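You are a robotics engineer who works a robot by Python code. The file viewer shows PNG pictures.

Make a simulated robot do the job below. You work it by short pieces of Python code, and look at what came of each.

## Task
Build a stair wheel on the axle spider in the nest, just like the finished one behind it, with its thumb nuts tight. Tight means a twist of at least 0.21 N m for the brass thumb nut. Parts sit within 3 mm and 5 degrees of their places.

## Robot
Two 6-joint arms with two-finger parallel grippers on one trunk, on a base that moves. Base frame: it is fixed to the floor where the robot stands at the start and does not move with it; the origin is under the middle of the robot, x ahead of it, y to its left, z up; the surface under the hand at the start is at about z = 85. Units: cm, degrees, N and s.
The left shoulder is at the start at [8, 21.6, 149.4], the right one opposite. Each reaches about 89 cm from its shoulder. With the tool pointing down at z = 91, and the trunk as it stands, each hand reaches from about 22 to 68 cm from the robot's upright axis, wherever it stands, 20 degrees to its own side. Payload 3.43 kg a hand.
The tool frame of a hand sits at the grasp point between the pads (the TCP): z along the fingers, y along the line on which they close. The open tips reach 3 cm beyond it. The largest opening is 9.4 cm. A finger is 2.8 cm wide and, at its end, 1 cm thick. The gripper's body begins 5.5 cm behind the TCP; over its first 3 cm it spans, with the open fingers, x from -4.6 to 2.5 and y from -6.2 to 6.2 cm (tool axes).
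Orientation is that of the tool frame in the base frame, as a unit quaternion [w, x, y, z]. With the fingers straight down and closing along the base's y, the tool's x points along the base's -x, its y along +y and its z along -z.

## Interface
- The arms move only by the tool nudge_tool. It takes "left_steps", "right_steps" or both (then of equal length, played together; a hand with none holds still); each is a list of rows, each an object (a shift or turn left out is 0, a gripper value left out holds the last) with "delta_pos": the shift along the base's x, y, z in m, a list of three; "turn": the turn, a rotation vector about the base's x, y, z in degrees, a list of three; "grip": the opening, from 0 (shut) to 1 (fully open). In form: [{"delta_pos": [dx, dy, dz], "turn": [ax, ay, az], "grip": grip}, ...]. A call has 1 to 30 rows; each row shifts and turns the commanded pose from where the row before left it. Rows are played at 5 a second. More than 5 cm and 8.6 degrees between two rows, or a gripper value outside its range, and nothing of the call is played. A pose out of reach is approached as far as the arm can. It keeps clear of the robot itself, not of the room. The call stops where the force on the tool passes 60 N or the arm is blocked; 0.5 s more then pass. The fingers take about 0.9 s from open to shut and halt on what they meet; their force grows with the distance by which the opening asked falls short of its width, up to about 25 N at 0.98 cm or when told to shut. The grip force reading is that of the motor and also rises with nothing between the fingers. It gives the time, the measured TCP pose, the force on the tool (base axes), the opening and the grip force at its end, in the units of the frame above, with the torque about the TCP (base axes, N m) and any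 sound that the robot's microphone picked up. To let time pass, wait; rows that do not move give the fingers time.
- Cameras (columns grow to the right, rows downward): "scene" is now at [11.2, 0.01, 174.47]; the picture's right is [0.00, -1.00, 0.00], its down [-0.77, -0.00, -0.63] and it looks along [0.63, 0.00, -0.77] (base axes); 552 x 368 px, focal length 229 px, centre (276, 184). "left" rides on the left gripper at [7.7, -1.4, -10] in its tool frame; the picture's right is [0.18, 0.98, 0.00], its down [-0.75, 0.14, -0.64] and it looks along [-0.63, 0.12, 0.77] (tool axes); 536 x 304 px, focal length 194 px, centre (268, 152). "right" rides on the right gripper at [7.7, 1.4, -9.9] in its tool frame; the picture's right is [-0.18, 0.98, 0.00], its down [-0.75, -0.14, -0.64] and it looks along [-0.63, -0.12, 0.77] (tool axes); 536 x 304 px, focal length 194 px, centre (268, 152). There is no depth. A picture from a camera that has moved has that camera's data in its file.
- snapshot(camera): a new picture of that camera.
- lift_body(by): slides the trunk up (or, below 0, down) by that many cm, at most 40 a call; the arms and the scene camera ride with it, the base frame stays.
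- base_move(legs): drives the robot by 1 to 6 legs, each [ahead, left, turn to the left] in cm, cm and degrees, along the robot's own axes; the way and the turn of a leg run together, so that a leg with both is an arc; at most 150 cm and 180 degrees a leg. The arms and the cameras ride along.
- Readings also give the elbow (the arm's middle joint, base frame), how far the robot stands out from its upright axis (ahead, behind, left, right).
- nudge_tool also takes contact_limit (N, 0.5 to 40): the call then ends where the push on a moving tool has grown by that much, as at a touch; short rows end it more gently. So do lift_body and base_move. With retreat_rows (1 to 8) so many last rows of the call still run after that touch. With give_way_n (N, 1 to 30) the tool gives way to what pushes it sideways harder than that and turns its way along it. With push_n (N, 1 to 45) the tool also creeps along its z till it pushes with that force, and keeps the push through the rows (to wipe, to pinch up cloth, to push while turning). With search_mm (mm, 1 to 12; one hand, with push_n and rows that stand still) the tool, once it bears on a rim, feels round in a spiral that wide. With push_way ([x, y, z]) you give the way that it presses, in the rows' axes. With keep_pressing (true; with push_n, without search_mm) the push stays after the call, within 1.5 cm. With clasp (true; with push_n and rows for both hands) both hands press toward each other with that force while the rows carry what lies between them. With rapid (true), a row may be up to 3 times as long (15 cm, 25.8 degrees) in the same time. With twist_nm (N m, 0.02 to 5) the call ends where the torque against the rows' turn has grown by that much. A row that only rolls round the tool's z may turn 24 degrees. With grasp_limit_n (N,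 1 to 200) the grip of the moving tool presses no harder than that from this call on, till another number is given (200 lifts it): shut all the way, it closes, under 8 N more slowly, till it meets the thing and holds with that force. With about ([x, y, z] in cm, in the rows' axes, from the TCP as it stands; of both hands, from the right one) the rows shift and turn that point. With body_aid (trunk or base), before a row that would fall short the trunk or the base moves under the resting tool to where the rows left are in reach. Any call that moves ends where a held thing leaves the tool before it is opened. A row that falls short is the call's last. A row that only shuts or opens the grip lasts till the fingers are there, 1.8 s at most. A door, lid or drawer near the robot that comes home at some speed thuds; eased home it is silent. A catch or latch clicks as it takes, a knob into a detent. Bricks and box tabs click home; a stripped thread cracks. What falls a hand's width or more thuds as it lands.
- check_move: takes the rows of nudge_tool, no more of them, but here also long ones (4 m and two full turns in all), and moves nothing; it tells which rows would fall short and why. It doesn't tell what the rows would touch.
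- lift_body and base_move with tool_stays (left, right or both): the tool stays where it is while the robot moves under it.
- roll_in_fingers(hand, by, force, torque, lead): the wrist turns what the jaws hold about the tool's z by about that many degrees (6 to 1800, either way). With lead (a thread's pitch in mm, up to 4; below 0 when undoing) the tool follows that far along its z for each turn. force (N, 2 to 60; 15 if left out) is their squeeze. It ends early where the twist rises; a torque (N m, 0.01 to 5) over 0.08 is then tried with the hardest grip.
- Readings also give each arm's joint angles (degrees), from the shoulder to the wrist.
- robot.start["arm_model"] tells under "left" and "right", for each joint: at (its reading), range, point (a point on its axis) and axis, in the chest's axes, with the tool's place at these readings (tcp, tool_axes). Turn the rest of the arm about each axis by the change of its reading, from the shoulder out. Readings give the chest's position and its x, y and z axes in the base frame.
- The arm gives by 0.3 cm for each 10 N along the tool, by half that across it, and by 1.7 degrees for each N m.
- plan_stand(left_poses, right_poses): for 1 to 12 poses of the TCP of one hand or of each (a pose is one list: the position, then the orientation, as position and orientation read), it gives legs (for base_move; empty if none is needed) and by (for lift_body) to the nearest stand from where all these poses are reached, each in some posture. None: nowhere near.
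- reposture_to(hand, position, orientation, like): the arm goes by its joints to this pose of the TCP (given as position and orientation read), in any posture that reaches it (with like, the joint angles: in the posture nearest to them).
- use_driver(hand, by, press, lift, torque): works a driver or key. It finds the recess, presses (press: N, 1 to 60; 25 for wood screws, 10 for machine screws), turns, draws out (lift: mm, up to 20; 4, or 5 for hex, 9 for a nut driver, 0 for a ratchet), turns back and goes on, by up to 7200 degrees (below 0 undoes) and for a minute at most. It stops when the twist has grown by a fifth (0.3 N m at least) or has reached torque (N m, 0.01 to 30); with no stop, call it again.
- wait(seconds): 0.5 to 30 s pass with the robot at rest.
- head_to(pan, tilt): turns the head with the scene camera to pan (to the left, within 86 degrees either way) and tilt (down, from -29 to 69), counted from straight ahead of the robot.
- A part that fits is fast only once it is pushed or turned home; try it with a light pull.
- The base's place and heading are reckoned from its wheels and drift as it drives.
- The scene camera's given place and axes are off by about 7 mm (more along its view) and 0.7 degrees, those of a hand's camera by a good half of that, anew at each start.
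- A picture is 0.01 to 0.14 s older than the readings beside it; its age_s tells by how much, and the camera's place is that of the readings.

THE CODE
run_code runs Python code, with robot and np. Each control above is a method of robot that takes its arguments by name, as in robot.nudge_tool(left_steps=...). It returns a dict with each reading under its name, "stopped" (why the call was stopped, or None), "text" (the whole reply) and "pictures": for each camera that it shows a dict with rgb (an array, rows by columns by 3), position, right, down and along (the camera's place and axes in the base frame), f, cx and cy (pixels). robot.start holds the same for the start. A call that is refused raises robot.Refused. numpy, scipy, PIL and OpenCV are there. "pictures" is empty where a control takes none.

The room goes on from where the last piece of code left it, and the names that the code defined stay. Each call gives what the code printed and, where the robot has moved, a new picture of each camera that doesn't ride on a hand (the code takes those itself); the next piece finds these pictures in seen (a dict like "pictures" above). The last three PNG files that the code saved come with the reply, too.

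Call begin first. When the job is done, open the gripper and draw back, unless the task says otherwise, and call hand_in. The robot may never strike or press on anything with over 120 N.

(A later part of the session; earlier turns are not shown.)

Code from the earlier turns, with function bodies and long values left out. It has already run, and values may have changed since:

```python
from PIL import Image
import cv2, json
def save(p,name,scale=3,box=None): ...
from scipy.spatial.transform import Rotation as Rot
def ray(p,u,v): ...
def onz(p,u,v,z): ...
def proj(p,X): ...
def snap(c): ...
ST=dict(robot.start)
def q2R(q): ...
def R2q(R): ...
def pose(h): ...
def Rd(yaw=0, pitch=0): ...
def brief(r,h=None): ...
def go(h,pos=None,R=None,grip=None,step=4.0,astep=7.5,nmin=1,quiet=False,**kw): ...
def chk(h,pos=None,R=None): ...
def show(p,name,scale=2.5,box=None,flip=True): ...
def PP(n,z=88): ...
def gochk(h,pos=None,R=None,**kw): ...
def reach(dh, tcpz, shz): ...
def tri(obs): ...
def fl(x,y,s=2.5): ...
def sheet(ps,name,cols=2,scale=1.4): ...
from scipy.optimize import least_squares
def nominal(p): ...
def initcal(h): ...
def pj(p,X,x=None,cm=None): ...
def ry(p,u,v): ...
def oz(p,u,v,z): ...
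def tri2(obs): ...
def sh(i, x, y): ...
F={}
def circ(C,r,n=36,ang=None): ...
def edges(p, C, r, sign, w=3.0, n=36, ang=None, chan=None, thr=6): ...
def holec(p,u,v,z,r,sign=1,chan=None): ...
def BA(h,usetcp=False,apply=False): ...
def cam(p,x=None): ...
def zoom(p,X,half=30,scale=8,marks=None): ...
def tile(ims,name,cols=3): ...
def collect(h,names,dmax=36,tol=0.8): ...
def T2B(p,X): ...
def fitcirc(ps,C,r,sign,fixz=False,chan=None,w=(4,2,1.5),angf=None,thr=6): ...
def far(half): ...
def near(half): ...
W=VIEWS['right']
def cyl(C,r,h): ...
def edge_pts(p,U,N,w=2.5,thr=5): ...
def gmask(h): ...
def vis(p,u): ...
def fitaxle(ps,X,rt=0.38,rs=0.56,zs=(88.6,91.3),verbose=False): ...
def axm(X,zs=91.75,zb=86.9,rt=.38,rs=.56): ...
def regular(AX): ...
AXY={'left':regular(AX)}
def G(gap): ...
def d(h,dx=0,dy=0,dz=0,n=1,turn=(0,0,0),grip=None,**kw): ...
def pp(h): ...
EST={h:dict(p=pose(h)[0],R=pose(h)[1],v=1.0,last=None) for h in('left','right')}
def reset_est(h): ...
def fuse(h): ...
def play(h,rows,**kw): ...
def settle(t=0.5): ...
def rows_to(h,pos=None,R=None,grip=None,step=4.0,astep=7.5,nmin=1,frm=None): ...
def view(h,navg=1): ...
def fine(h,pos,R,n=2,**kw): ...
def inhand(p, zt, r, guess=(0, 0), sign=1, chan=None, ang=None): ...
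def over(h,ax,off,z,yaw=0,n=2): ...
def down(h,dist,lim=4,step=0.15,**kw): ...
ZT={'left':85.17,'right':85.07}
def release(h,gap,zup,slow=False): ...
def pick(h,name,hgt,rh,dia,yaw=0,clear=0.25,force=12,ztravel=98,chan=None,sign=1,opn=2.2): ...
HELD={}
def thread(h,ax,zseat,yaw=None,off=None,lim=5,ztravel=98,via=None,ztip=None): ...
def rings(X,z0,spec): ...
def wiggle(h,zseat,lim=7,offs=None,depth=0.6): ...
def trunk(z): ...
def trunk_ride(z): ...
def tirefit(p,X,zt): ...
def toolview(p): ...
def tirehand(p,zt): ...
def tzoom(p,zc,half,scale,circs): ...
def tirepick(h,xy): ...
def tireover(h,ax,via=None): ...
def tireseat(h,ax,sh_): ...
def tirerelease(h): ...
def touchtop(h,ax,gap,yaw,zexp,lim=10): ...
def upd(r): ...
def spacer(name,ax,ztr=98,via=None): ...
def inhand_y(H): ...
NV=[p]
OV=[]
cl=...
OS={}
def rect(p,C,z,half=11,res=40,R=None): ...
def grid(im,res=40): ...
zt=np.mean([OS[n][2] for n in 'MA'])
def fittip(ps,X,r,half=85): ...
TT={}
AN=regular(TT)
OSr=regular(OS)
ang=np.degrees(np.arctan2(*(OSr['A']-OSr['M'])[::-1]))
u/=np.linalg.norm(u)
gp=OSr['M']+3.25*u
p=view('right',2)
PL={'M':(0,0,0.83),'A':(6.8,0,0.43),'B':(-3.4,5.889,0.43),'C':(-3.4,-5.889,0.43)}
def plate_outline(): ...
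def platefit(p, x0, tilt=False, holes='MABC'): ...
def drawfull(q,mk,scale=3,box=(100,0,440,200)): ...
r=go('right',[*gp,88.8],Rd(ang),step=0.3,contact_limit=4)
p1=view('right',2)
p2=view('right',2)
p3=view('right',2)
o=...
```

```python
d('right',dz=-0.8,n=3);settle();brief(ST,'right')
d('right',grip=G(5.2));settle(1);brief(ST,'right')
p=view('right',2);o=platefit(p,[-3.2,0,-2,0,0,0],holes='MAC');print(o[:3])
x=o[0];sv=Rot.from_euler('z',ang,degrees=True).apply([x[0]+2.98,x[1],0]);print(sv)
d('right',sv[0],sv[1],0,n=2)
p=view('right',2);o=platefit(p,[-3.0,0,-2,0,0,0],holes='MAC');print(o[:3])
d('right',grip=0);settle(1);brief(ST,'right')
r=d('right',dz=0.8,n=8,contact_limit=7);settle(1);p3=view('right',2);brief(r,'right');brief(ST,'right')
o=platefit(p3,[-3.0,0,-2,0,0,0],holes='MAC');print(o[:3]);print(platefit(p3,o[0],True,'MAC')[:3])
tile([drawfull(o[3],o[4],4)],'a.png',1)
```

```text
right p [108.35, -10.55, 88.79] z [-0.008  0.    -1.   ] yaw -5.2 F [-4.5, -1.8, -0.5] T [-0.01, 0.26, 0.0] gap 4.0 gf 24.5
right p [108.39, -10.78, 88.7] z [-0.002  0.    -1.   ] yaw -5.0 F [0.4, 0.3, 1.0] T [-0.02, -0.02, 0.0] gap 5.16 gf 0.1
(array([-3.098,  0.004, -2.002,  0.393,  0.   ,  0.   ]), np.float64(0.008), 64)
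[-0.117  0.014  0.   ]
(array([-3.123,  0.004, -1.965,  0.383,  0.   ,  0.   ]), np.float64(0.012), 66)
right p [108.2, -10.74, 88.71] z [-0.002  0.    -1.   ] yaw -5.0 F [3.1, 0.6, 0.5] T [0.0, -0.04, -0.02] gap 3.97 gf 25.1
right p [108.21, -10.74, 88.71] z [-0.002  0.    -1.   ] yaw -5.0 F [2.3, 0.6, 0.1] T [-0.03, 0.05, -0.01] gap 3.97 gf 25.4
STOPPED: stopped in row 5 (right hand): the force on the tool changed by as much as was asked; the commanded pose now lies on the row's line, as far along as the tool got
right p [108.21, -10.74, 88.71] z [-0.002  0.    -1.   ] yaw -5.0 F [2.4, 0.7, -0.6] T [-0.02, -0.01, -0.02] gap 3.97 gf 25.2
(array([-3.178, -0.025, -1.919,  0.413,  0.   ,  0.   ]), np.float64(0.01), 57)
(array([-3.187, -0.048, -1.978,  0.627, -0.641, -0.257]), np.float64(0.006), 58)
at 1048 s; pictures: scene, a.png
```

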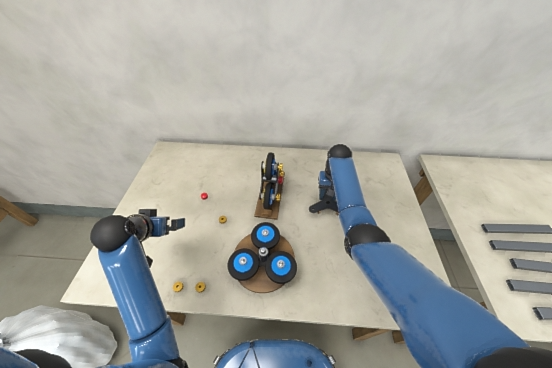

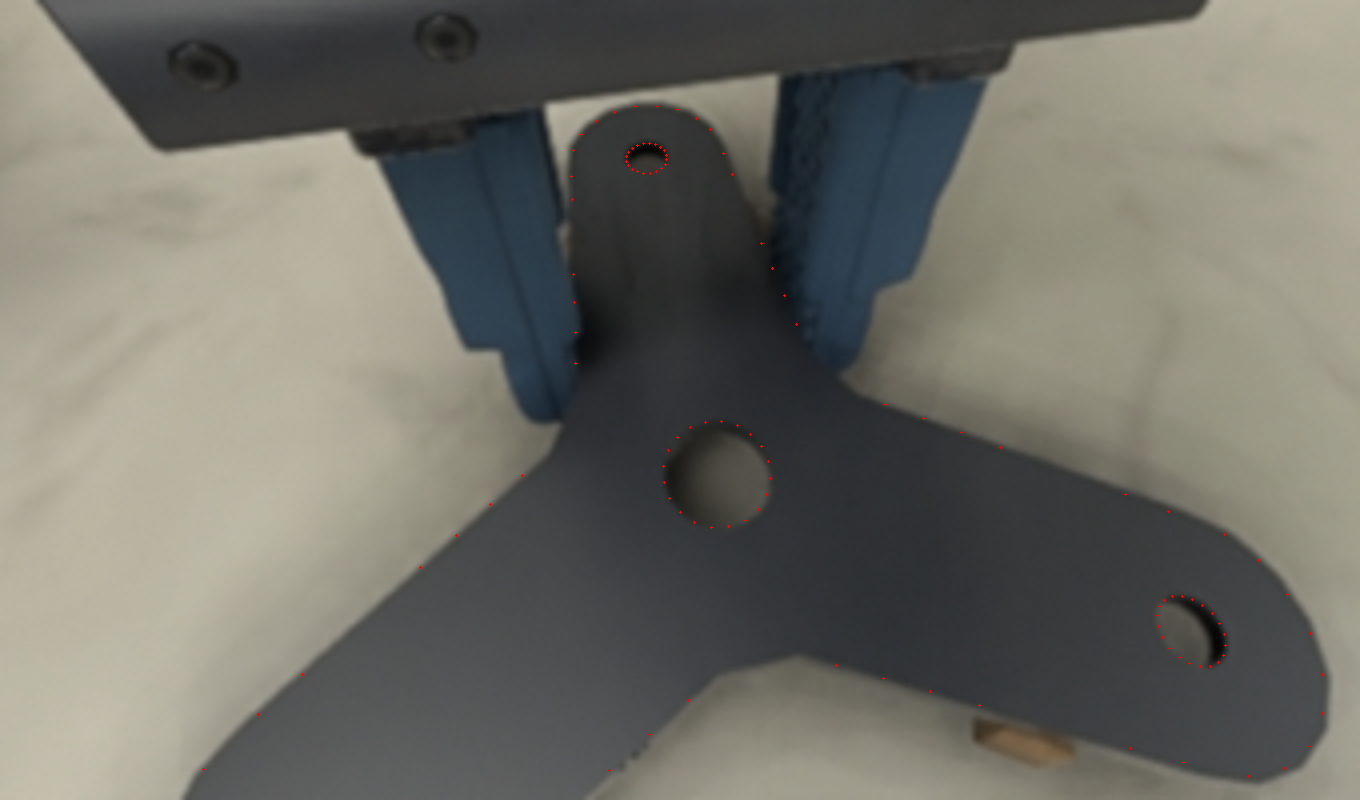

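```python
d('right',grip=G(5.4));settle(1.2);brief(ST,'right')
p=view('right',2);o=platefit(p,[-3.2,0,-2,0,0,0],holes='MAC');print(o[:3])
sv=Rot.from_euler('z',ang,degrees=True).apply([-0.45,o[0][1],0])
r=d('right',sv[0],sv[1],0,n=4,contact_limit=4)
p=view('right',2);o=platefit(p,[-2.8,0,-2,0,0,0],holes='MAC');print(o[:3],p['tp'])
d('right',grip=0);settle(1);brief(ST,'right')
r=d('right',dz=0.8,n=8,contact_limit=7);settle(1);p3=view('right',2);brief(r,'right');brief(ST,'right')
o=platefit(p3,[-3.0,0,-2,0,0,0],holes='MAC');print(o[:3]);print(platefit(p3,o[0],True,'MAC')[:3])
tile([drawfull(o[3],o[4],4)],'a.png',1)
```

```text
right p [108.22, -10.66, 88.72] z [-0.002  0.    -1.   ] yaw -5.0 F [0.7, 0.0, -0.5] T [0.01, -0.02, 0.0] gap 5.39 gf 0.1
(array([-3.045, -0.01 , -2.015,  0.361,  0.   ,  0.   ]), np.float64(0.008), 64)
(array([-2.535,  0.025, -1.897,  0.361,  0.   ,  0.   ]), np.float64(0.01), 67) [107.57 -10.56  88.66]
right p [107.65, -10.59, 88.8] z [-0.    -0.002 -1.   ] yaw -4.9 F [-0.3, 0.8, 1.8] T [-0.06, -0.18, 0.04] gap 3.39 gf 25.1
right p [107.73, -10.55, 89.49] z [ 0.002 -0.002 -1.   ] yaw -4.9 F [-0.9, -0.4, -3.2] T [0.03, -0.04, -0.01] gap 3.39 gf 24.9
right p [107.74, -10.55, 89.48] z [ 0.002 -0.002 -1.   ] yaw -4.9 F [0.6, -0.8, -3.0] T [0.01, -0.11, 0.01] gap 3.39 gf 25.1
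(array([-3.065,  0.074, -1.889,  0.358,  0.   ,  0.   ]), np.float64(0.025), 15)
(array([-3.428, -0.065, -2.205,  3.668, -6.147, -2.533]), np.float64(0.01), 26)
at 1058 s; pictures: scene, a.png
```

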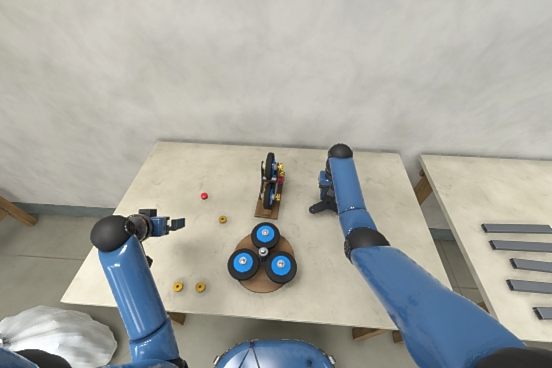

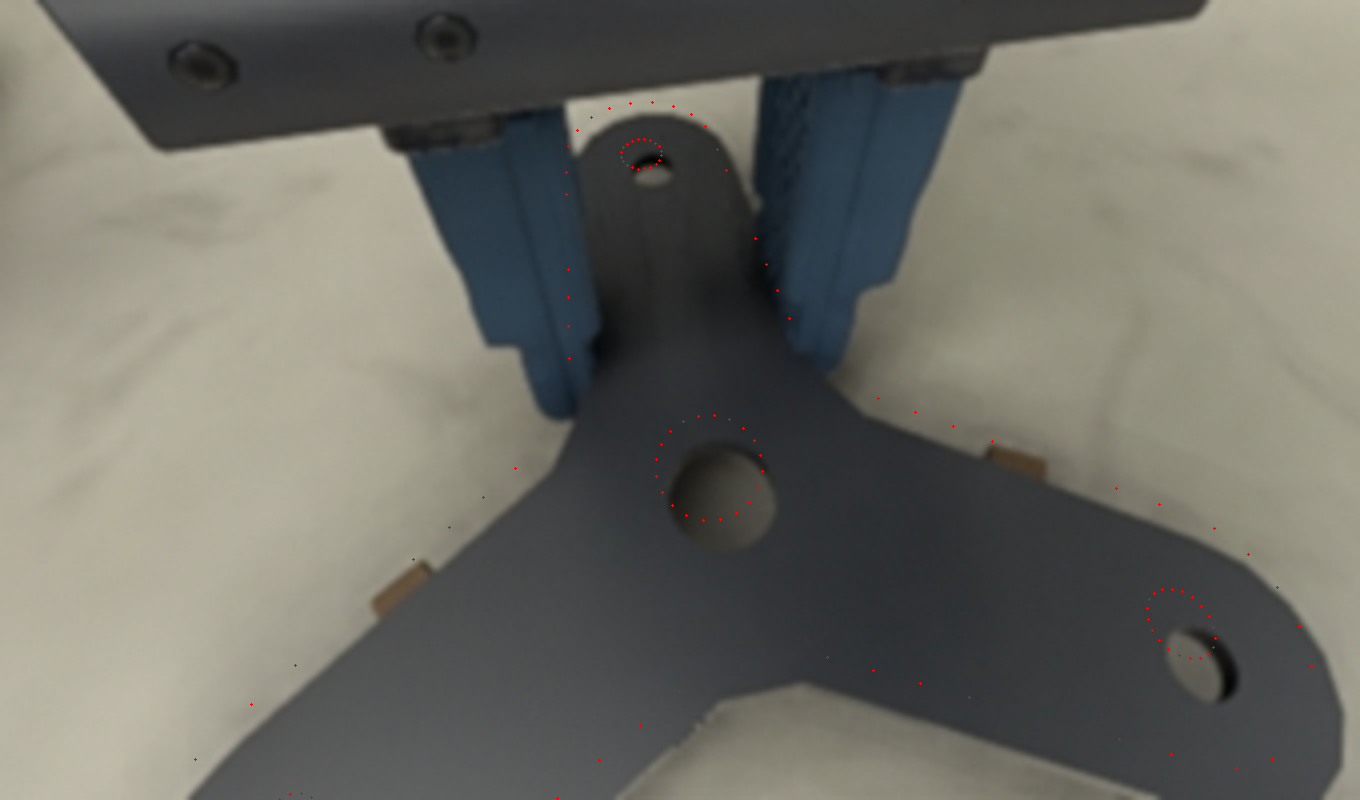

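```python
o=platefit(p3,[-3.55,0,-2,0.3,0,0],holes='MAC');print(o[:3]);print(platefit(p3,o[0],True,'MAC')[:3])
d('right',dz=1.2,n=4);settle(4);p4=view('right',3);brief(ST,'right')
o=platefit(p4,o[0],holes='MAC');print(o[:3]);o6=platefit(p4,o[0],True,'MAC');print(o6[:3])
tile([drawfull(o6[3],o6[4],4)],'a.png',1)
```

```text
(array([-3.475, -0.017, -1.97 , -0.378,  0.   ,  0.   ]), np.float64(0.007), 60)
(array([-3.471, -0.048, -2.136, -0.342,  1.67 , -0.02 ]), np.float64(0.011), 56)
right p [107.84, -10.58, 90.81] z [ 0.002 -0.002 -1.   ] yaw -4.9 F [-0.8, -1.7, -3.8] T [0.01, -0.11, 0.03] gap 3.39 gf 25.1
(array([-3.483, -0.024, -1.997, -0.324,  0.   ,  0.   ]), np.float64(0.011), 53)
(array([-3.478, -0.028, -2.094, -0.348, -0.895, -1.339]), np.float64(0.008), 53)
at 1064 s; pictures: scene, a.png
```

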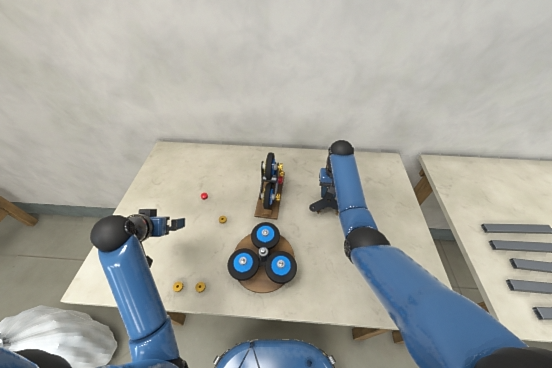

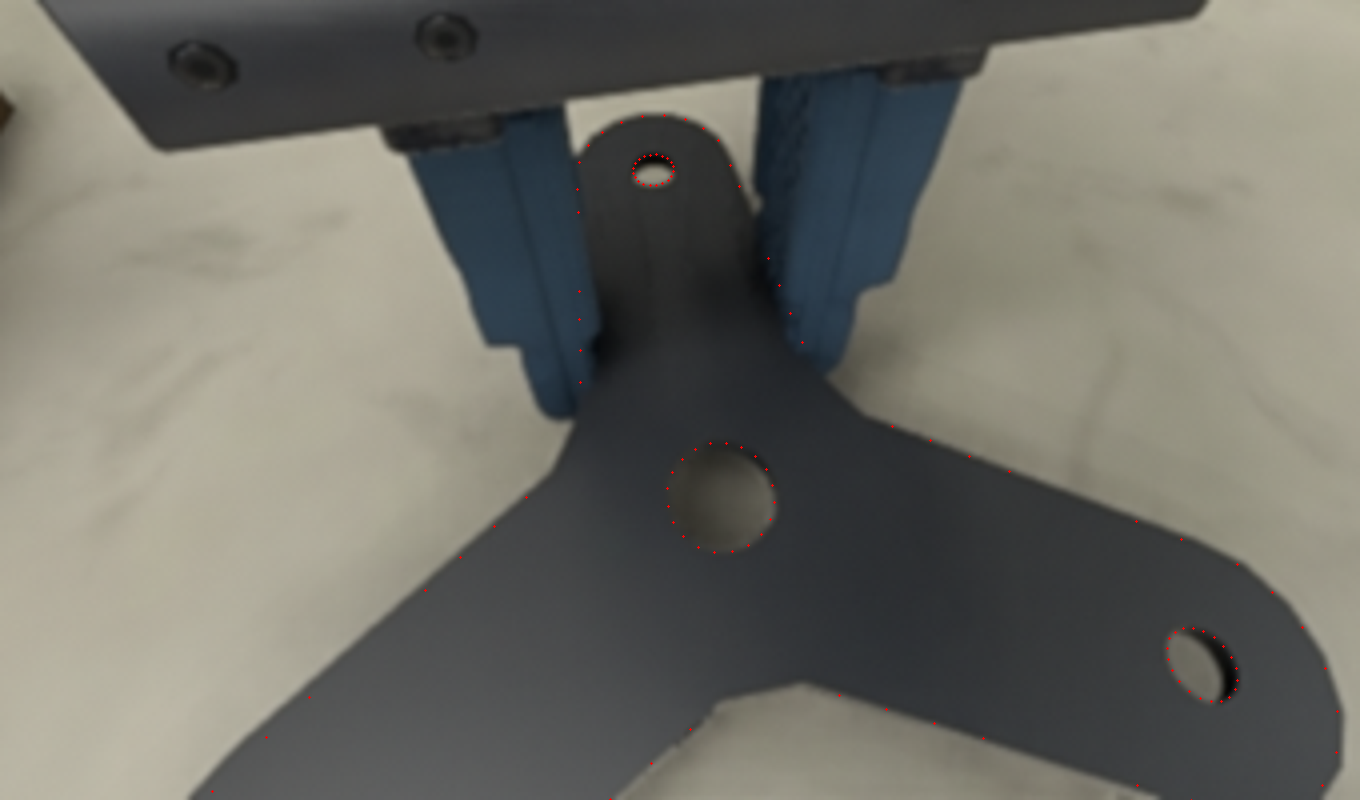

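```python
go('right',[107.5,-10.6,94],Rd(-5),step=1,quiet=True)
go('right',[100,-10.6,94],Rd(-5),step=1.5,quiet=True)
trunk(144)
go('right',[90,-10.6,94],Rd(-5),step=1.5,quiet=True)
trunk(150.2)
go('right',[86.6,-8,98],Rd(-5),step=1.2,quiet=True)
p=view('right',3);o=platefit(p,[-3.48,0,-2,-0.3,0,0],holes='MAC');print(o[:3]);XP=o[0]
AN['M']=np.array([83.09,14.24])
yw=-5.3-XP[3];tp=AN['M']-Rot.from_euler('z',yw,degrees=True).apply([XP[0],XP[1],0])[:2];print(tp,yw)
go('right',[*tp,98],Rd(yw),step=1.5,quiet=True);settle()
fine('right',[*tp,96.1],Rd(yw),n=2,contact_limit=4)
p=view('right',3);brief(ST,'right')
def pins(p): return [circ(np.r_[AN[n],93.1 if n=='M' else 92.92],0.7 if n=='M' else .33,16) for n in 'ABCM']
tile([drawfull(p,pins(p),4)],'a.png',1)
```

```text
left p [87.87, 44.13, 100.91] z [ 0.572 -0.001 -0.82 ] yaw 0.2 F [-0.2, -0.9, -0.5] T [0.01, -0.03, -0.03] gap 9.38 gf 0.0
right p [99.94, -10.7, 93.91] z [ 0.004 -0.002 -1.   ] yaw -4.9 F [0.3, 0.4, -3.5] T [0.0, -0.13, 0.01] gap 3.39 gf 24.9
chest [41.7, 10.81, 143.64] elbows [48.62, 32.03, 107.59] [68.2, -10.47, 112.31] None
left p [87.9, 44.12, 100.92] z [ 0.574  0.001 -0.819] yaw 0.2 F [0.0, 0.5, 0.3] T [0.0, -0.04, 0.02] gap 9.38 gf 0.0
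right p [89.83, -10.53, 94.05] z [ 0.002 -0.002 -1.   ] yaw -4.9 F [-0.5, 0.2, -2.7] T [0.0, -0.11, -0.01] gap 3.39 gf 25.1
chest [41.76, 10.65, 150.52] elbows [46.97, 31.24, 114.06] [57.89, -10.93, 115.14] None
(array([-3.452, -0.023, -2.365, -0.477,  0.   ,  0.   ]), np.float64(0.012), 51)
[86.532 13.973] -4.822969946375235
right p [86.73, 13.99, 96.09] z [-0.006  0.004 -1.   ] yaw -5.0 F [0.4, 0.5, -3.1] T [-0.01, -0.09, -0.01] gap 3.39 gf 25.4
at 1083 s; pictures: scene, a.png
```

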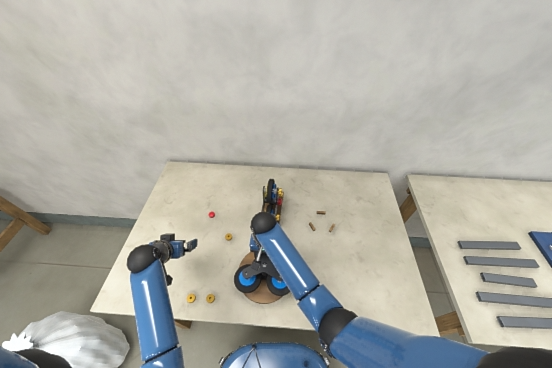

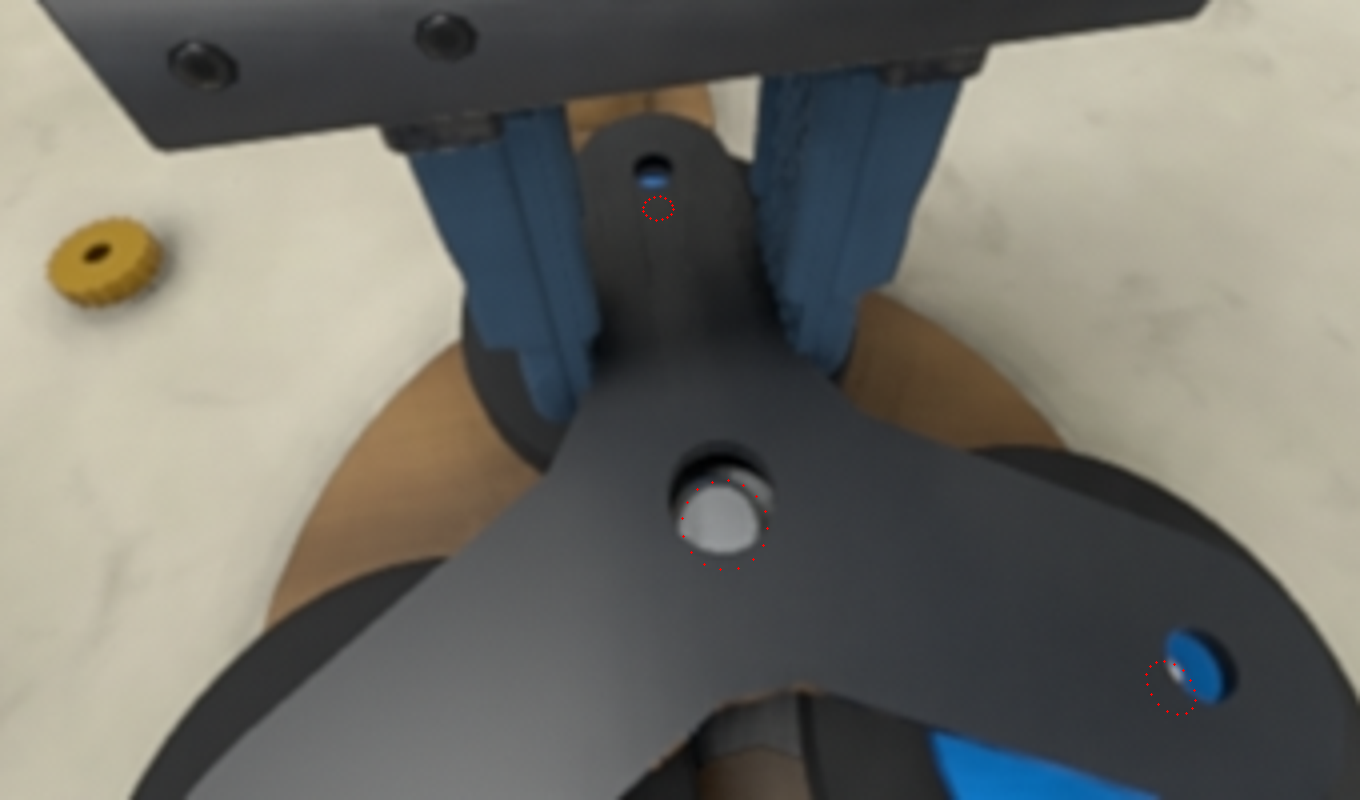

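```python
HELD['right']=dict(name='plate',zb=2.5,yaw=yw)
r=down('right',2.1,lim=6,step=0.08);p=view('right',3);brief(ST,'right');print('plate bottom',p['tp'][2]-2.5)
tile([drawfull(p,pins(p),4)],'a.png',1)
```

```text
right p [86.63, 13.98, 94.1] z [-0.002 -0.002 -1.   ] yaw -4.8 F [-0.6, -2.7, -2.4] T [-0.07, -0.07, 0.05] gap 3.39 gf 24.9
STOPPED: stopped in row 27 (right hand): the force on the tool changed by as much as was asked; the commanded pose now lies on the row's line, as far along as the tool got
right p [86.63, 13.98, 94.1] z [-0.002 -0.002 -1.   ] yaw -4.8 F [-0.3, -2.4, -2.2] T [-0.07, -0.07, 0.14] gap 3.39 gf 25.5
plate bottom 91.6
at 1089 s; pictures: scene, a.png
```

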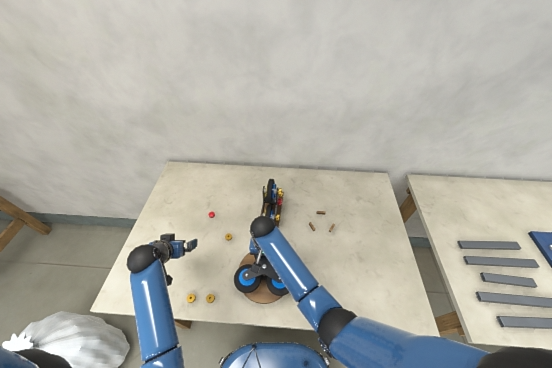

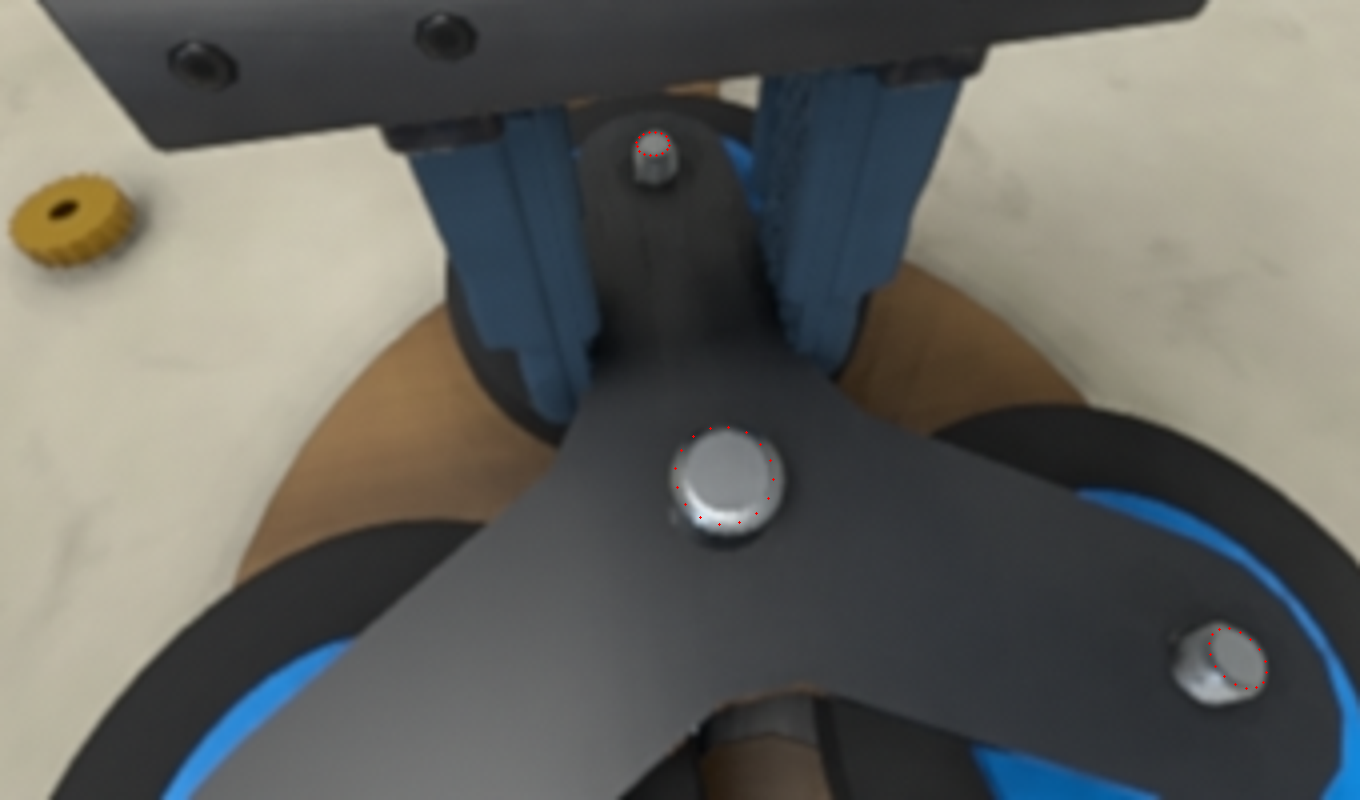

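```python
release('right',5.2,98)
AXY['right']={n:AN[n].copy() for n in 'ABCM'}
touchtop('right','M',2.4,-5,92.1,lim=18)
go('right',[82,-16,99],Rd(0),grip=1,quiet=True)
gochk('left',[84,36,99],Rd(0,10))
gochk('left',[84,34,97],Rd(-80,0))
t=chk('left',[83,30,92.5],Rd(-90,30));print(t)
if t.startswith('every'): go('left',[83,30,92.5],Rd(-90,30),step=2)
p=view('left',3);show(p,'a.png');tile([zoom(p,[83,16,90],80,7)],'b.png',1)
```

```text
right p [83.29, 14.28, 95.31] z [-0.002  0.    -1.   ] yaw -4.8 F [0.6, -1.9, 17.4] T [-0.06, 0.24, 0.06] gap 2.34 gf 0.1
M top at 92.31 expected 92.1 []
left p [83.88, 35.78, 99.17] z [ 0.177  0.002 -0.984] yaw 0.2 F [0.3, -0.1, -0.4] T [-0.01, 0.04, 0.01] gap 9.38 gf 0.1
left p [83.92, 34.04, 97.04] z [ 0.002 -0.001 -1.   ] yaw -79.9 F [-0.6, -0.4, -1.0] T [0.02, 0.0, 0.04] gap 9.38 gf 0.0
every row is in reach
left p [83.13, 30.01, 92.58] z [ 0.002 -0.498 -0.867] yaw -89.7 F [-0.8, -0.4, -0.4] T [-0.02, -0.02, 0.0] gap 9.38 gf 0.1
at 1109 s; pictures: scene, a.png, b.png
```

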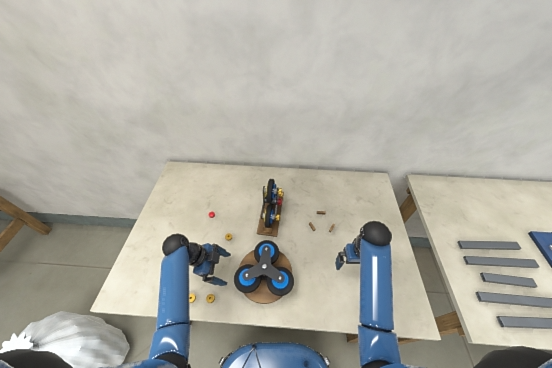

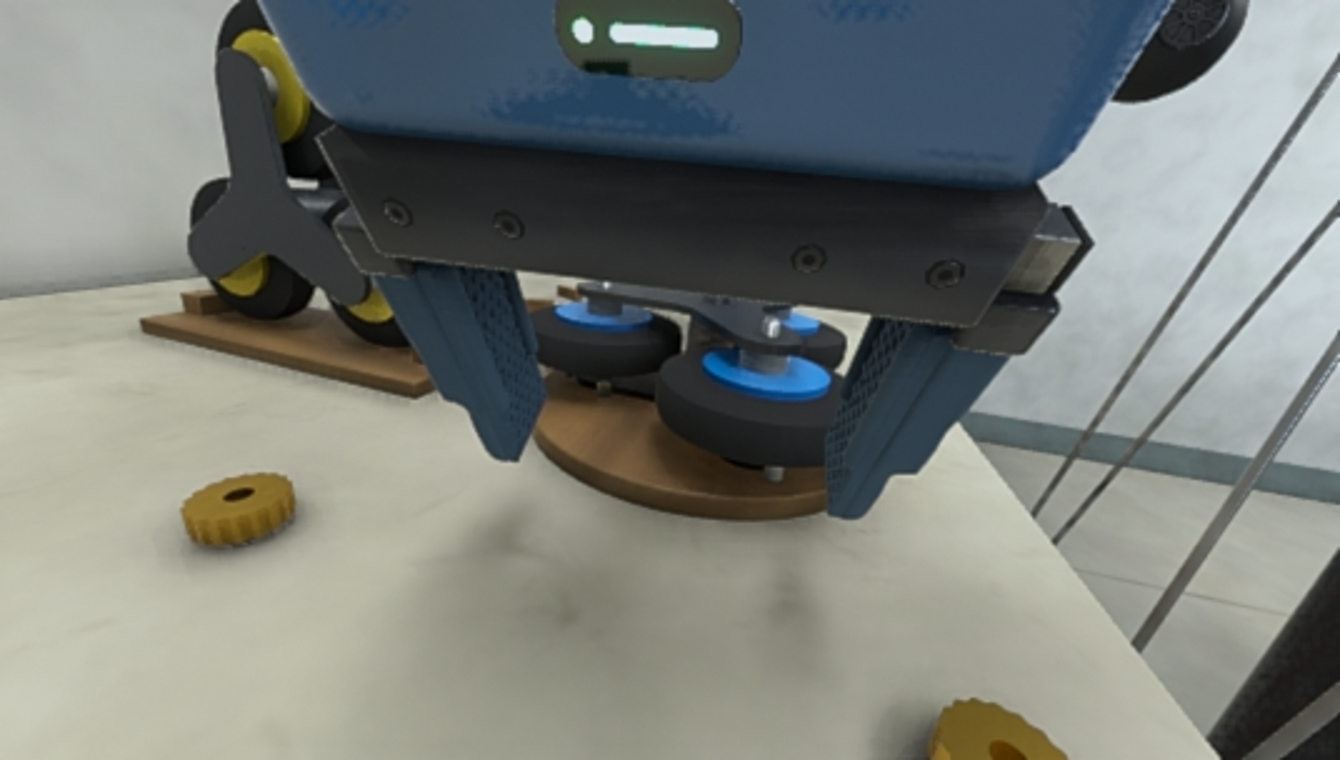

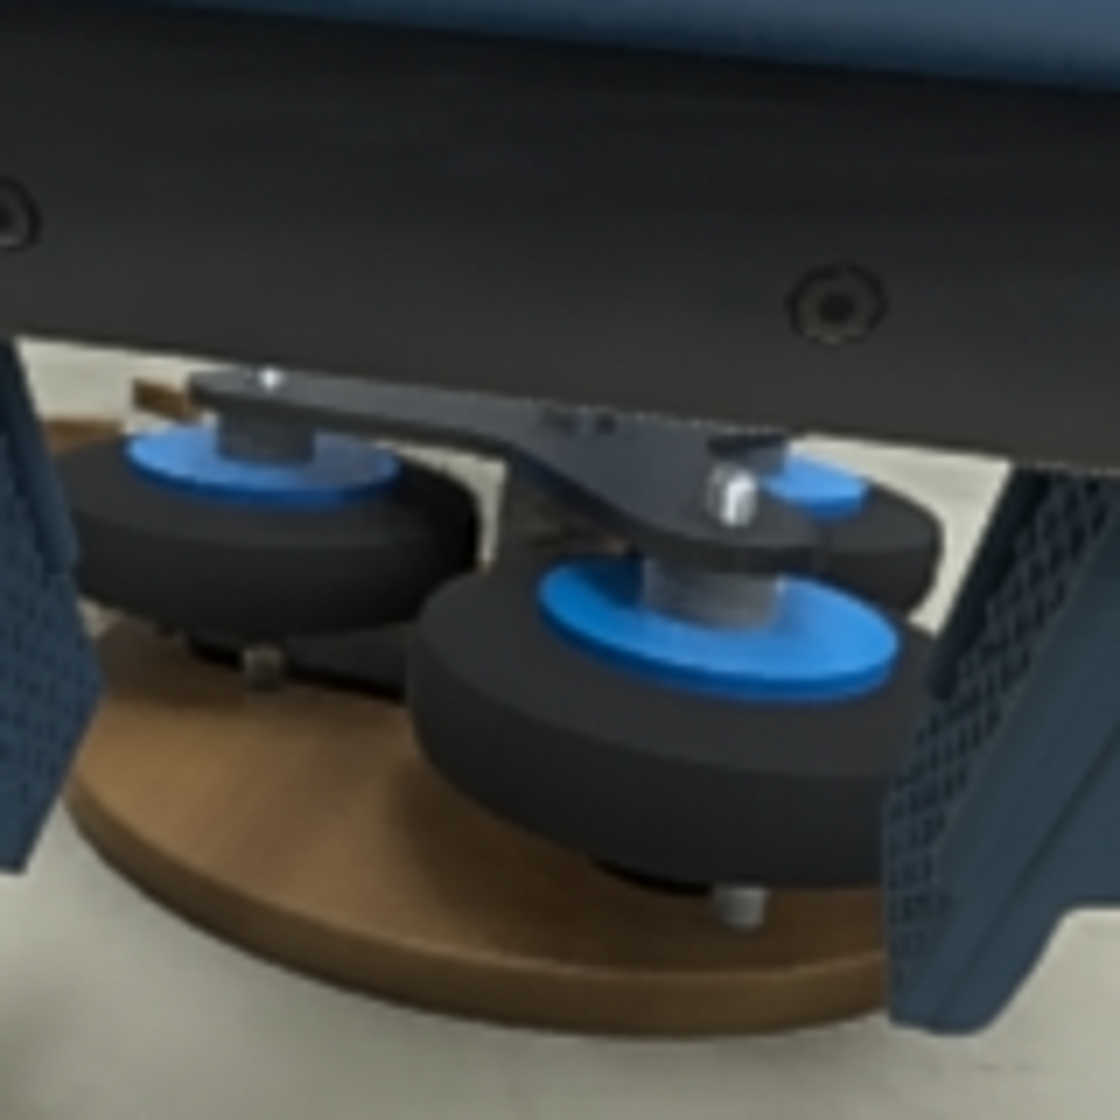

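```python
go('left',[83,32,98],Rd(-80,0),step=2,quiet=True)
LV=[]
for pos,yaw in [([82,18,97.5],-80),([82,12,97.5],-80),([82,14,97.5],-30),([81,14.3,97.5],0),([87,14,97.5],0),([84,14,97.5],50),([82,14,97.5],100)]:
    if gochk('left',pos,Rd(yaw,0),quiet=True) is not None: LV.append(view('left',2))
go('left',[82,24,98],Rd(0),quiet=True)
TL={}
for n in 'ABCM':
    X=np.r_[AN[n],93.2 if n=='M' else 93.02]
    ps=[p for p in LV if vis(p,pj(p,X)) and vis(p,pj(p,X+[0,0,.6]))]
    o=fitcirc(ps,X,0.78 if n=='M' else 0.36,-1,False,angf=far(85),w=(3,1.5));TL[n]=o[0];print(n,len(ps),o)
ANL=regular(TL);print(ANL)
tile([zoom(p,TL[n],16,12,[circ(np.r_[ANL[n],TL[n][2]],0.8 if n=='M' else .38,20)]) for p in (LV[0],LV[4],LV[5]) for n in 'ABCM'],'b.png',4)
```

```text
A 5 (array([89.971, 13.745, 93.061]), np.float64(0.311), 0.024, 107)
B 4 (array([80.189, 20.459, 93.141]), np.float64(0.314), 0.017, 96)
C 4 (array([79.206,  8.616, 92.895]), np.float64(0.39), 0.033, 81)
M 7 (array([83.135, 14.21 , 93.301]), np.float64(0.714), 0.034, 141)
[83.125 14.257] -4.579022201736795 6.865300651244554 [-0.003 -0.036 -0.011 -0.001  0.023 -0.011 -0.009  0.048]
{'A': array([89.969, 13.709]), 'B': array([80.178, 20.458]), 'C': array([79.229,  8.605]), 'M': array([83.125, 14.257])}
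at 1127 s; pictures: scene, b.png
```

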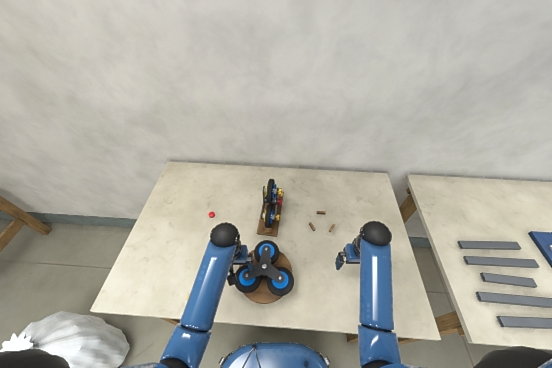

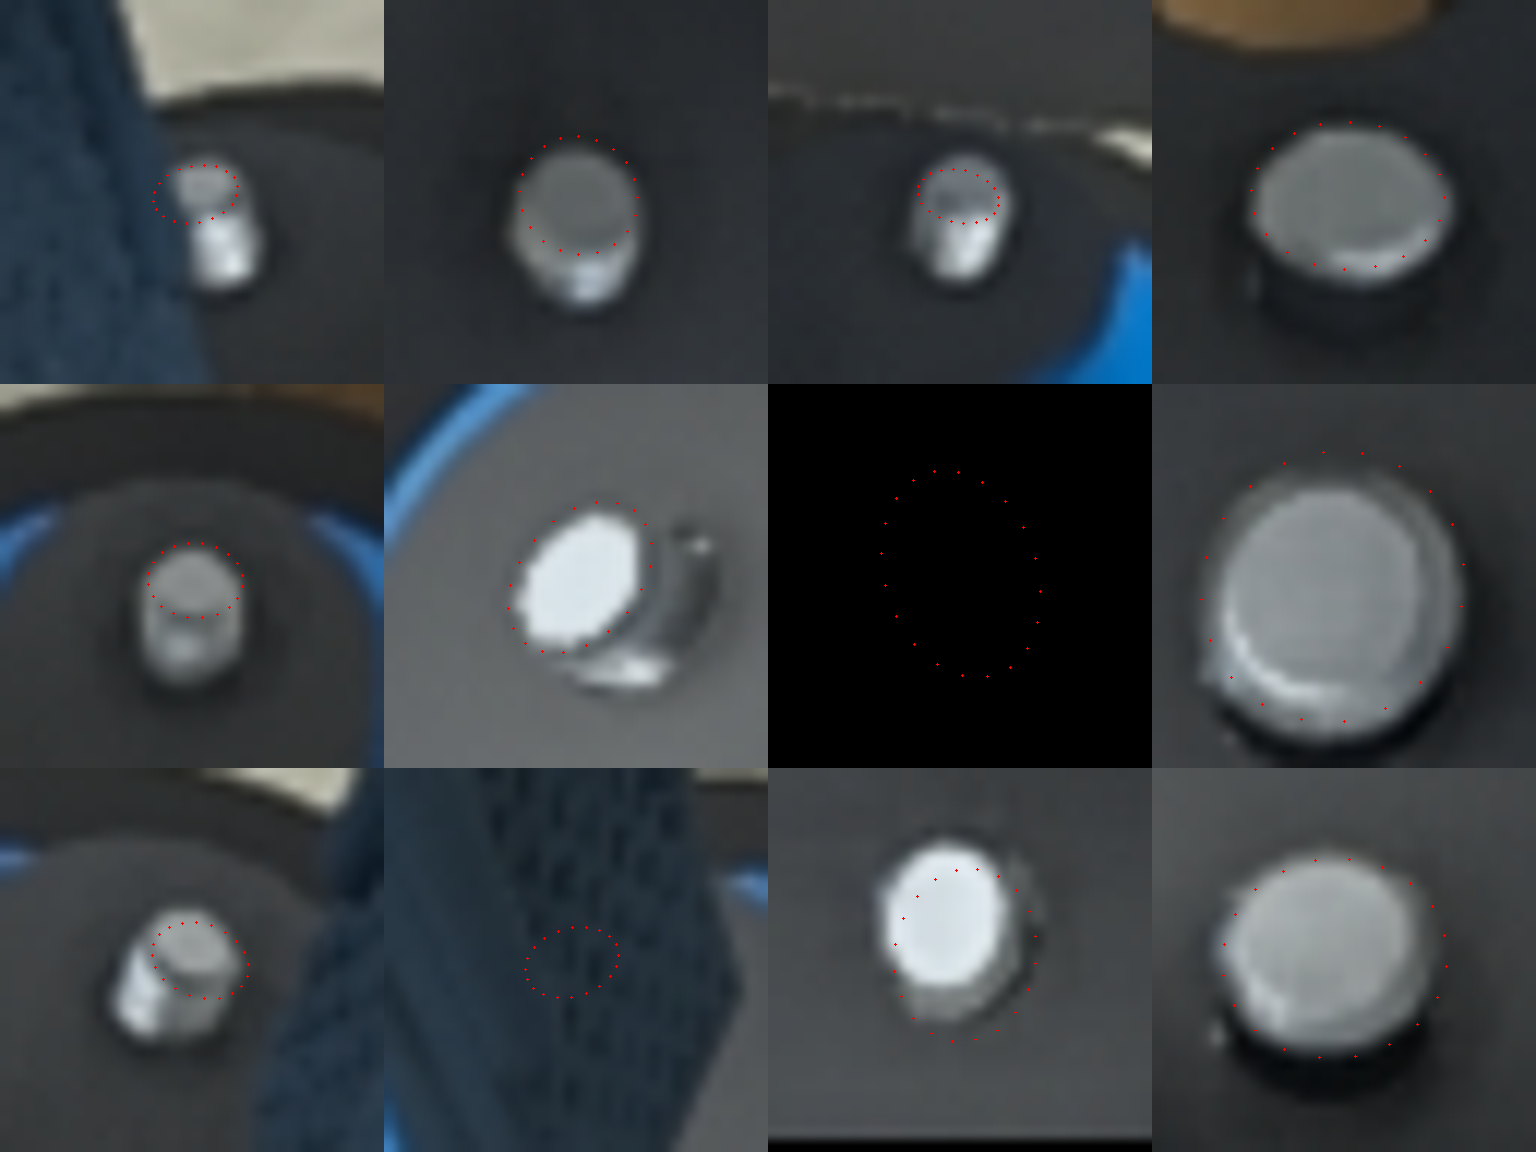

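```python
c0=np.array([83.12,14.25])
AXY['left']={n:c0+6.8*np.array([np.cos(np.radians(-4.8+120*k)),np.sin(np.radians(-4.8+120*k))]) for k,n in enumerate('ABC')};AXY['left']['M']=c0
def pickc(h,name,hgt,rh,dia,clear=0.3,force=20,ztravel=98,opn=2.0,fit=None):
    R=Rd(0);X=np.array([F[name][0],F[name][1],ZT[h]+hgt])
    go(h,[X[0],X[1],ztravel],R,grip=G(dia+opn),quiet=True)
    zg=ZT[h]+3+clear
    go(h,[X[0],X[1],X[2]+3.8],R,quiet=True,step=2.5)
    fit=fit or (lambda p,zt,g=(0,0): inhand(p,zt,rh,guess=g))
    p=view(h);t=p['tR'].inv().apply(X-p['tp']);o=fit(p,p['est'][2]-X[2],t[:2]);print('seen',o)
    assert o is not None and o[2]<0.04 and np.linalg.norm(o[0][:2])<0.8
    d(h,-o[0][0],o[0][1],0,n=2)
    r=go(h,[*EST[h]['p'][:2],zg],R,quiet=True,step=0.4,contact_limit=5);assert not r['stopped']
    for k in range(4):
        p1=view(h);zt=EST[h]['p'][2]-X[2];o=fit(p1,zt);print('  ',o)
        if abs(o[0][0])<0.04 and abs(o[0][1])<0.1: break
        d(h,-o[0][0]*0.8,o[0][1]*0.8,0,n=2)
    zb=EST[h]['p'][2]-ZT[h]
    d(h,grip=0,grasp_limit_n=force);settle();p2=view(h);brief(ST,h);o=fit(p2,zt);print('inhand',o,'bottom',round(zb,2))
    d(h,dz=1.0,n=3);d(h,dz=3,n=2);p3=view(h);brief(ST,h);o3=fit(p3,zt);print('lifted',o3)
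    HELD[h]=dict(name=name,zt=zt,zb=zb,o=o,o3=o3,p=p3,yaw=0,p1=p1,p2=p2);return HELD[h]
H=pickc('left','nut3',1.4,0.39,3.3)
go('left',[*EST['left']['p'][:2],98],Rd(0),quiet=True)
go('left',[*AXY['left']['B'],98],Rd(0),quiet=True);settle()
over('left','B',H['o'][0][:2],97.0)
p=view('left',2)
tile([zoom(H['p'],T2B(H['p'],[0,0,2.4]),40,9),zoom(p,T2B(p,[0,0,2.4]),40,9)],'a.png',2)
```

```text
seen (array([ 0.211, -0.263,  3.901]), np.float64(0.406), np.float64(0.009), 36)
   (array([-0.05 ,  0.02 ,  1.925]), np.float64(0.408), np.float64(0.008), 36)
   (array([-0.168,  0.033,  1.948]), np.float64(0.413), np.float64(0.006), 36)
   (array([0.003, 0.027, 1.914]), np.float64(0.413), np.float64(0.005), 36)
left p [74.14, 33.69, 88.35] z [-0.    -0.004 -1.   ] yaw -0.2 F [-0.3, 0.0, 0.7] T [0.01, 0.0, 0.01] gap 2.87 gf 19.6
inhand (array([ 0.015, -0.029,  1.914]), np.float64(0.414), np.float64(0.01), 36) bottom 3.31
left p [74.11, 33.62, 92.37] z [-0.    -0.004 -1.   ] yaw -0.2 F [0.2, -0.4, -0.6] T [0.0, 0.04, 0.0] gap 2.87 gf 20.0
lifted (array([ 0.006, -0.023,  1.914]), np.float64(0.408), np.float64(0.01), 36)
at 1146 s; pictures: scene, a.png
```

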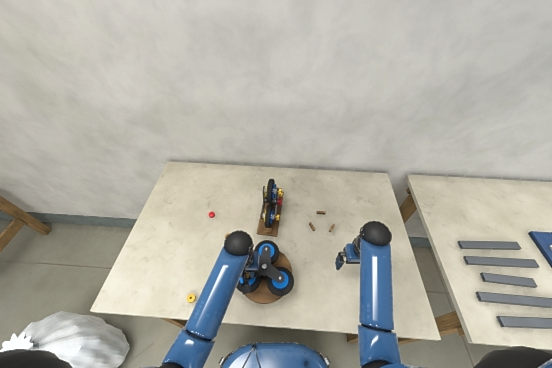

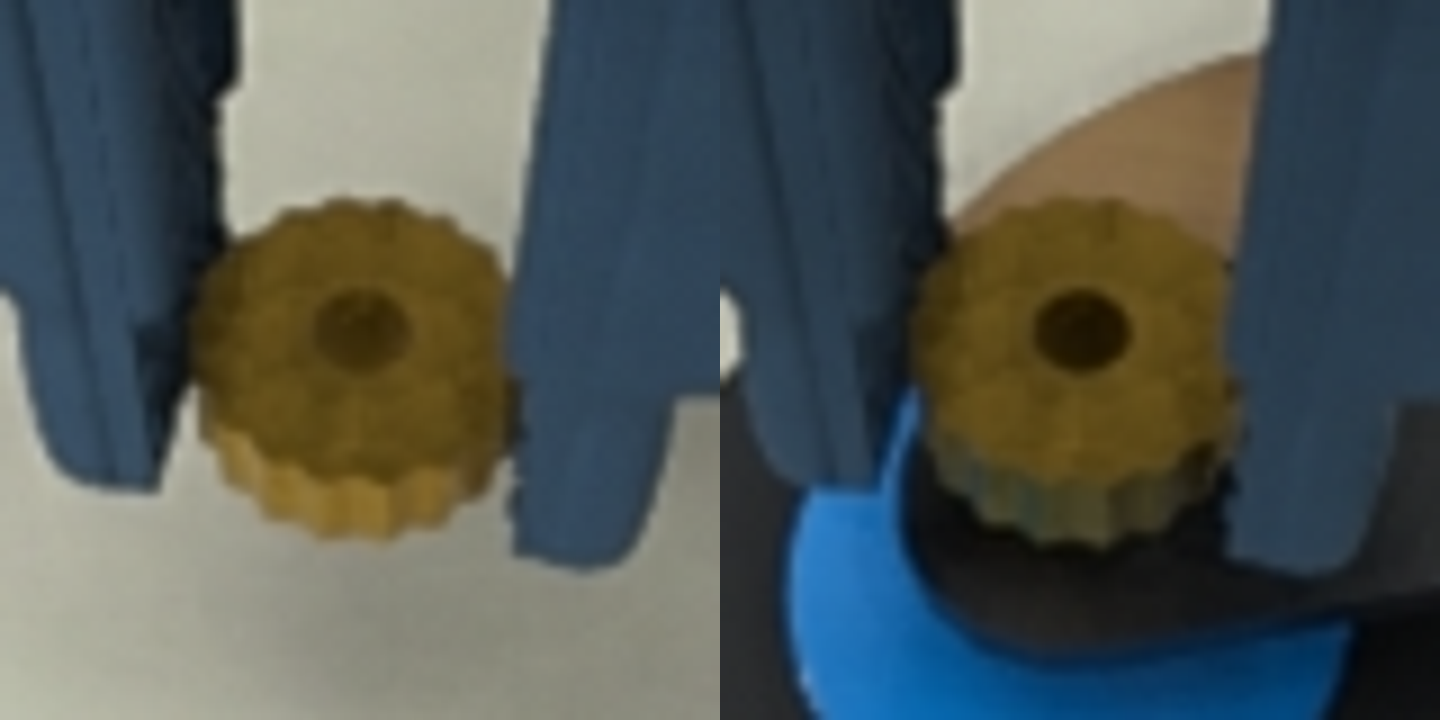

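```python
print(chk('left',None,Rd(135)))
go('left',None,Rd(135),quiet=True);settle()
over('left','B',(0,0),96.9,yaw=135,n=3)
r=down('left',1.0,lim=4,step=0.05);print(r['text'])
p=view('left',2);print('nut bottom',p['tp'][2]-H['zb'])
tile([zoom(p,T2B(p,[0,0,2.4]),45,9)],'a.png',1)
```

```text
every row is in reach
left p [80.06, 20.5, 96.38] z [-0.     0.004 -1.   ] yaw 135.0 F [-0.8, 0.1, 0.9] T [-0.06, 0.03, 0.04] gap 2.87 gf 19.8
STOPPED: stopped in row 17 (left hand): the force on the tool changed by as much as was asked; the commanded pose now lies on the row's line, as far along as the tool got
clock: 1157.9
left_position: [80.06, 20.5, 96.38]
left_orientation: [-0.002, 0.924, -0.383, -0.001]
left_wrist_force: [-0.8, 0.1, 0.9]
left_torque: [-0.06, 0.03, 0.04]
left_finger_gap: 2.87
left_gripper_force: 19.8
left_joint angles: [-21.3, -4.4, 0.0, 106.0, -0.3, -101.6, 156.3]
left_elbow: [50.44, 32.49, 114.38]
right_position: [82.02, -16.4, 98.88]
right_orientation: [-0.001, 0.003, 1.0, 0.001]
right_wrist_force: [-0.4, 0.2, 0.2]
right_torque: [-0.02, -0.01, -0.01]
right_finger_gap: 9.37
right_gripper_force: 0.1
right_joint angles: [9.5, -3.8, 0.0, 110.2, 0.0, -106.5, -9.4]
right_elbow: [50.9, -11.14, 114.15]
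left joints allow a turn about the tool's z of: [320.0, -10.0]
trunk travel left (down, up): [-83.6, 0.4]
robot x, y, heading: [41.9, 10.61, 0.0]
stands out: [47.6, 40.8, 34.7, 34.7]
chest position: [41.71, 10.84, 150.52]
chest axes: [[1.0, -0.0024, 0.0], [0.0024, 1.0, 0.0], [0.0, 0.0, 1.0]]
head pan, tilt: [0.0, 50.1]
stopped in row 17 (left hand): the force on the tool changed by as much as was asked; the commanded pose now lies on the row's line, as far along as the tool got
nut bottom 93.06609456824741
at 1158 s; pictures: scene, a.png
```

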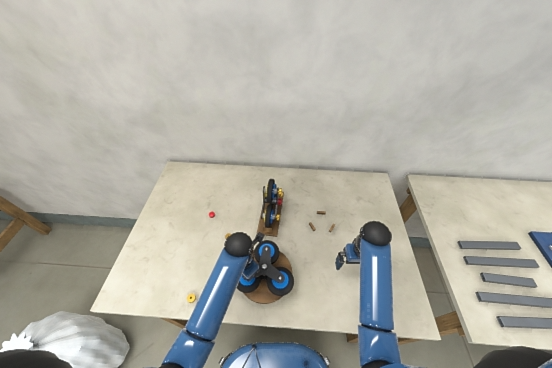

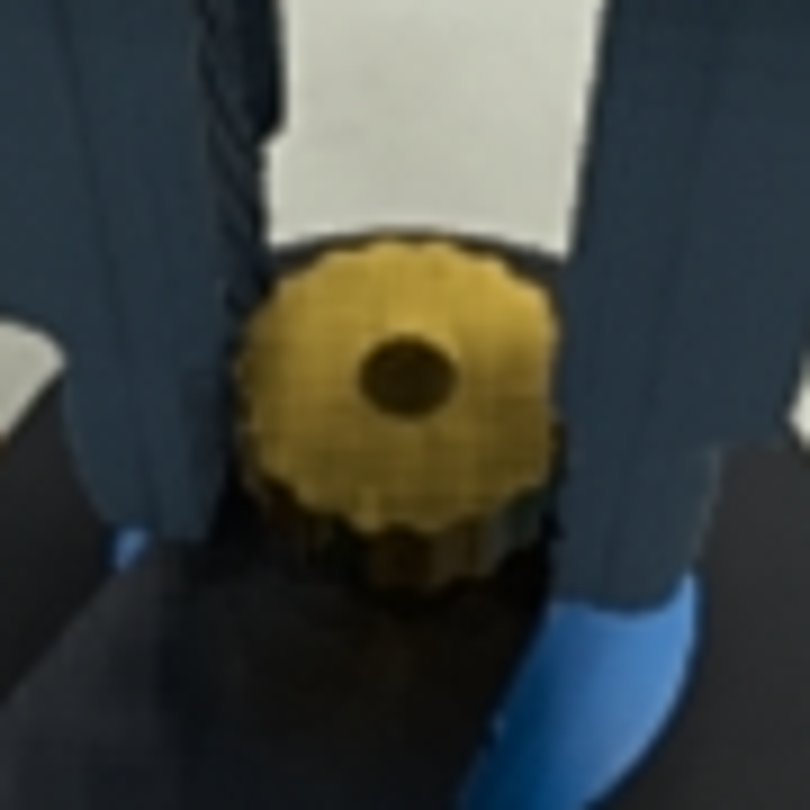

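```python
def meanF(h,n=4,t=0.5):
    Fs=[];Ts=[]
    for k in range(n):
        r=upd(robot.wait(seconds=t));Fs.append(r.get(h+'_mean force',r[h+'_wrist_force']));Ts.append(r[h+'_torque'])
    return np.mean(Fs,0).round(2),np.mean(Ts,0).round(3)
r=play('left',[{'turn':[0,0,0]}]*3+[{'turn':[0,0,-12]}]*25,push_n=5,twist_nm=0.15);brief(r,'left');print([l for l in r['text'].split('\n') if 'allow' in l or 'went' in l or 'stop' in l])
print(meanF('left'))
p=view('left',2)
r=d('left',dz=0.45,n=9,contact_limit=9);brief(r,'left');print(meanF('left'))
p2=view('left',2)
tile([zoom(q,T2B(q,[0,0,2.4]),45,8) for q in(p,p2)],'a.png',2)
```

```text
left p [80.17, 20.49, 96.17] z [ 0.002  0.    -1.   ] yaw -164.9 F [-1.1, 3.8, 3.3] T [-0.04, 0.02, 0.02] gap 2.87 gf 19.4
["left joints allow a turn about the tool's z of: [20.0, -310.0]"]
(array([-0.44,  3.04,  2.99]), array([0.005, 0.04 , 0.035]))
left p [80.18, 20.47, 96.2] z [ 0.002  0.    -1.   ] yaw -165.1 F [0.2, 1.7, -5.9] T [0.08, 0.04, -0.01] gap 2.87 gf 19.4
(array([-0.56,  1.92, -6.68]), array([0.102, 0.042, 0.028]))
at 1172 s; pictures: scene, a.png
```

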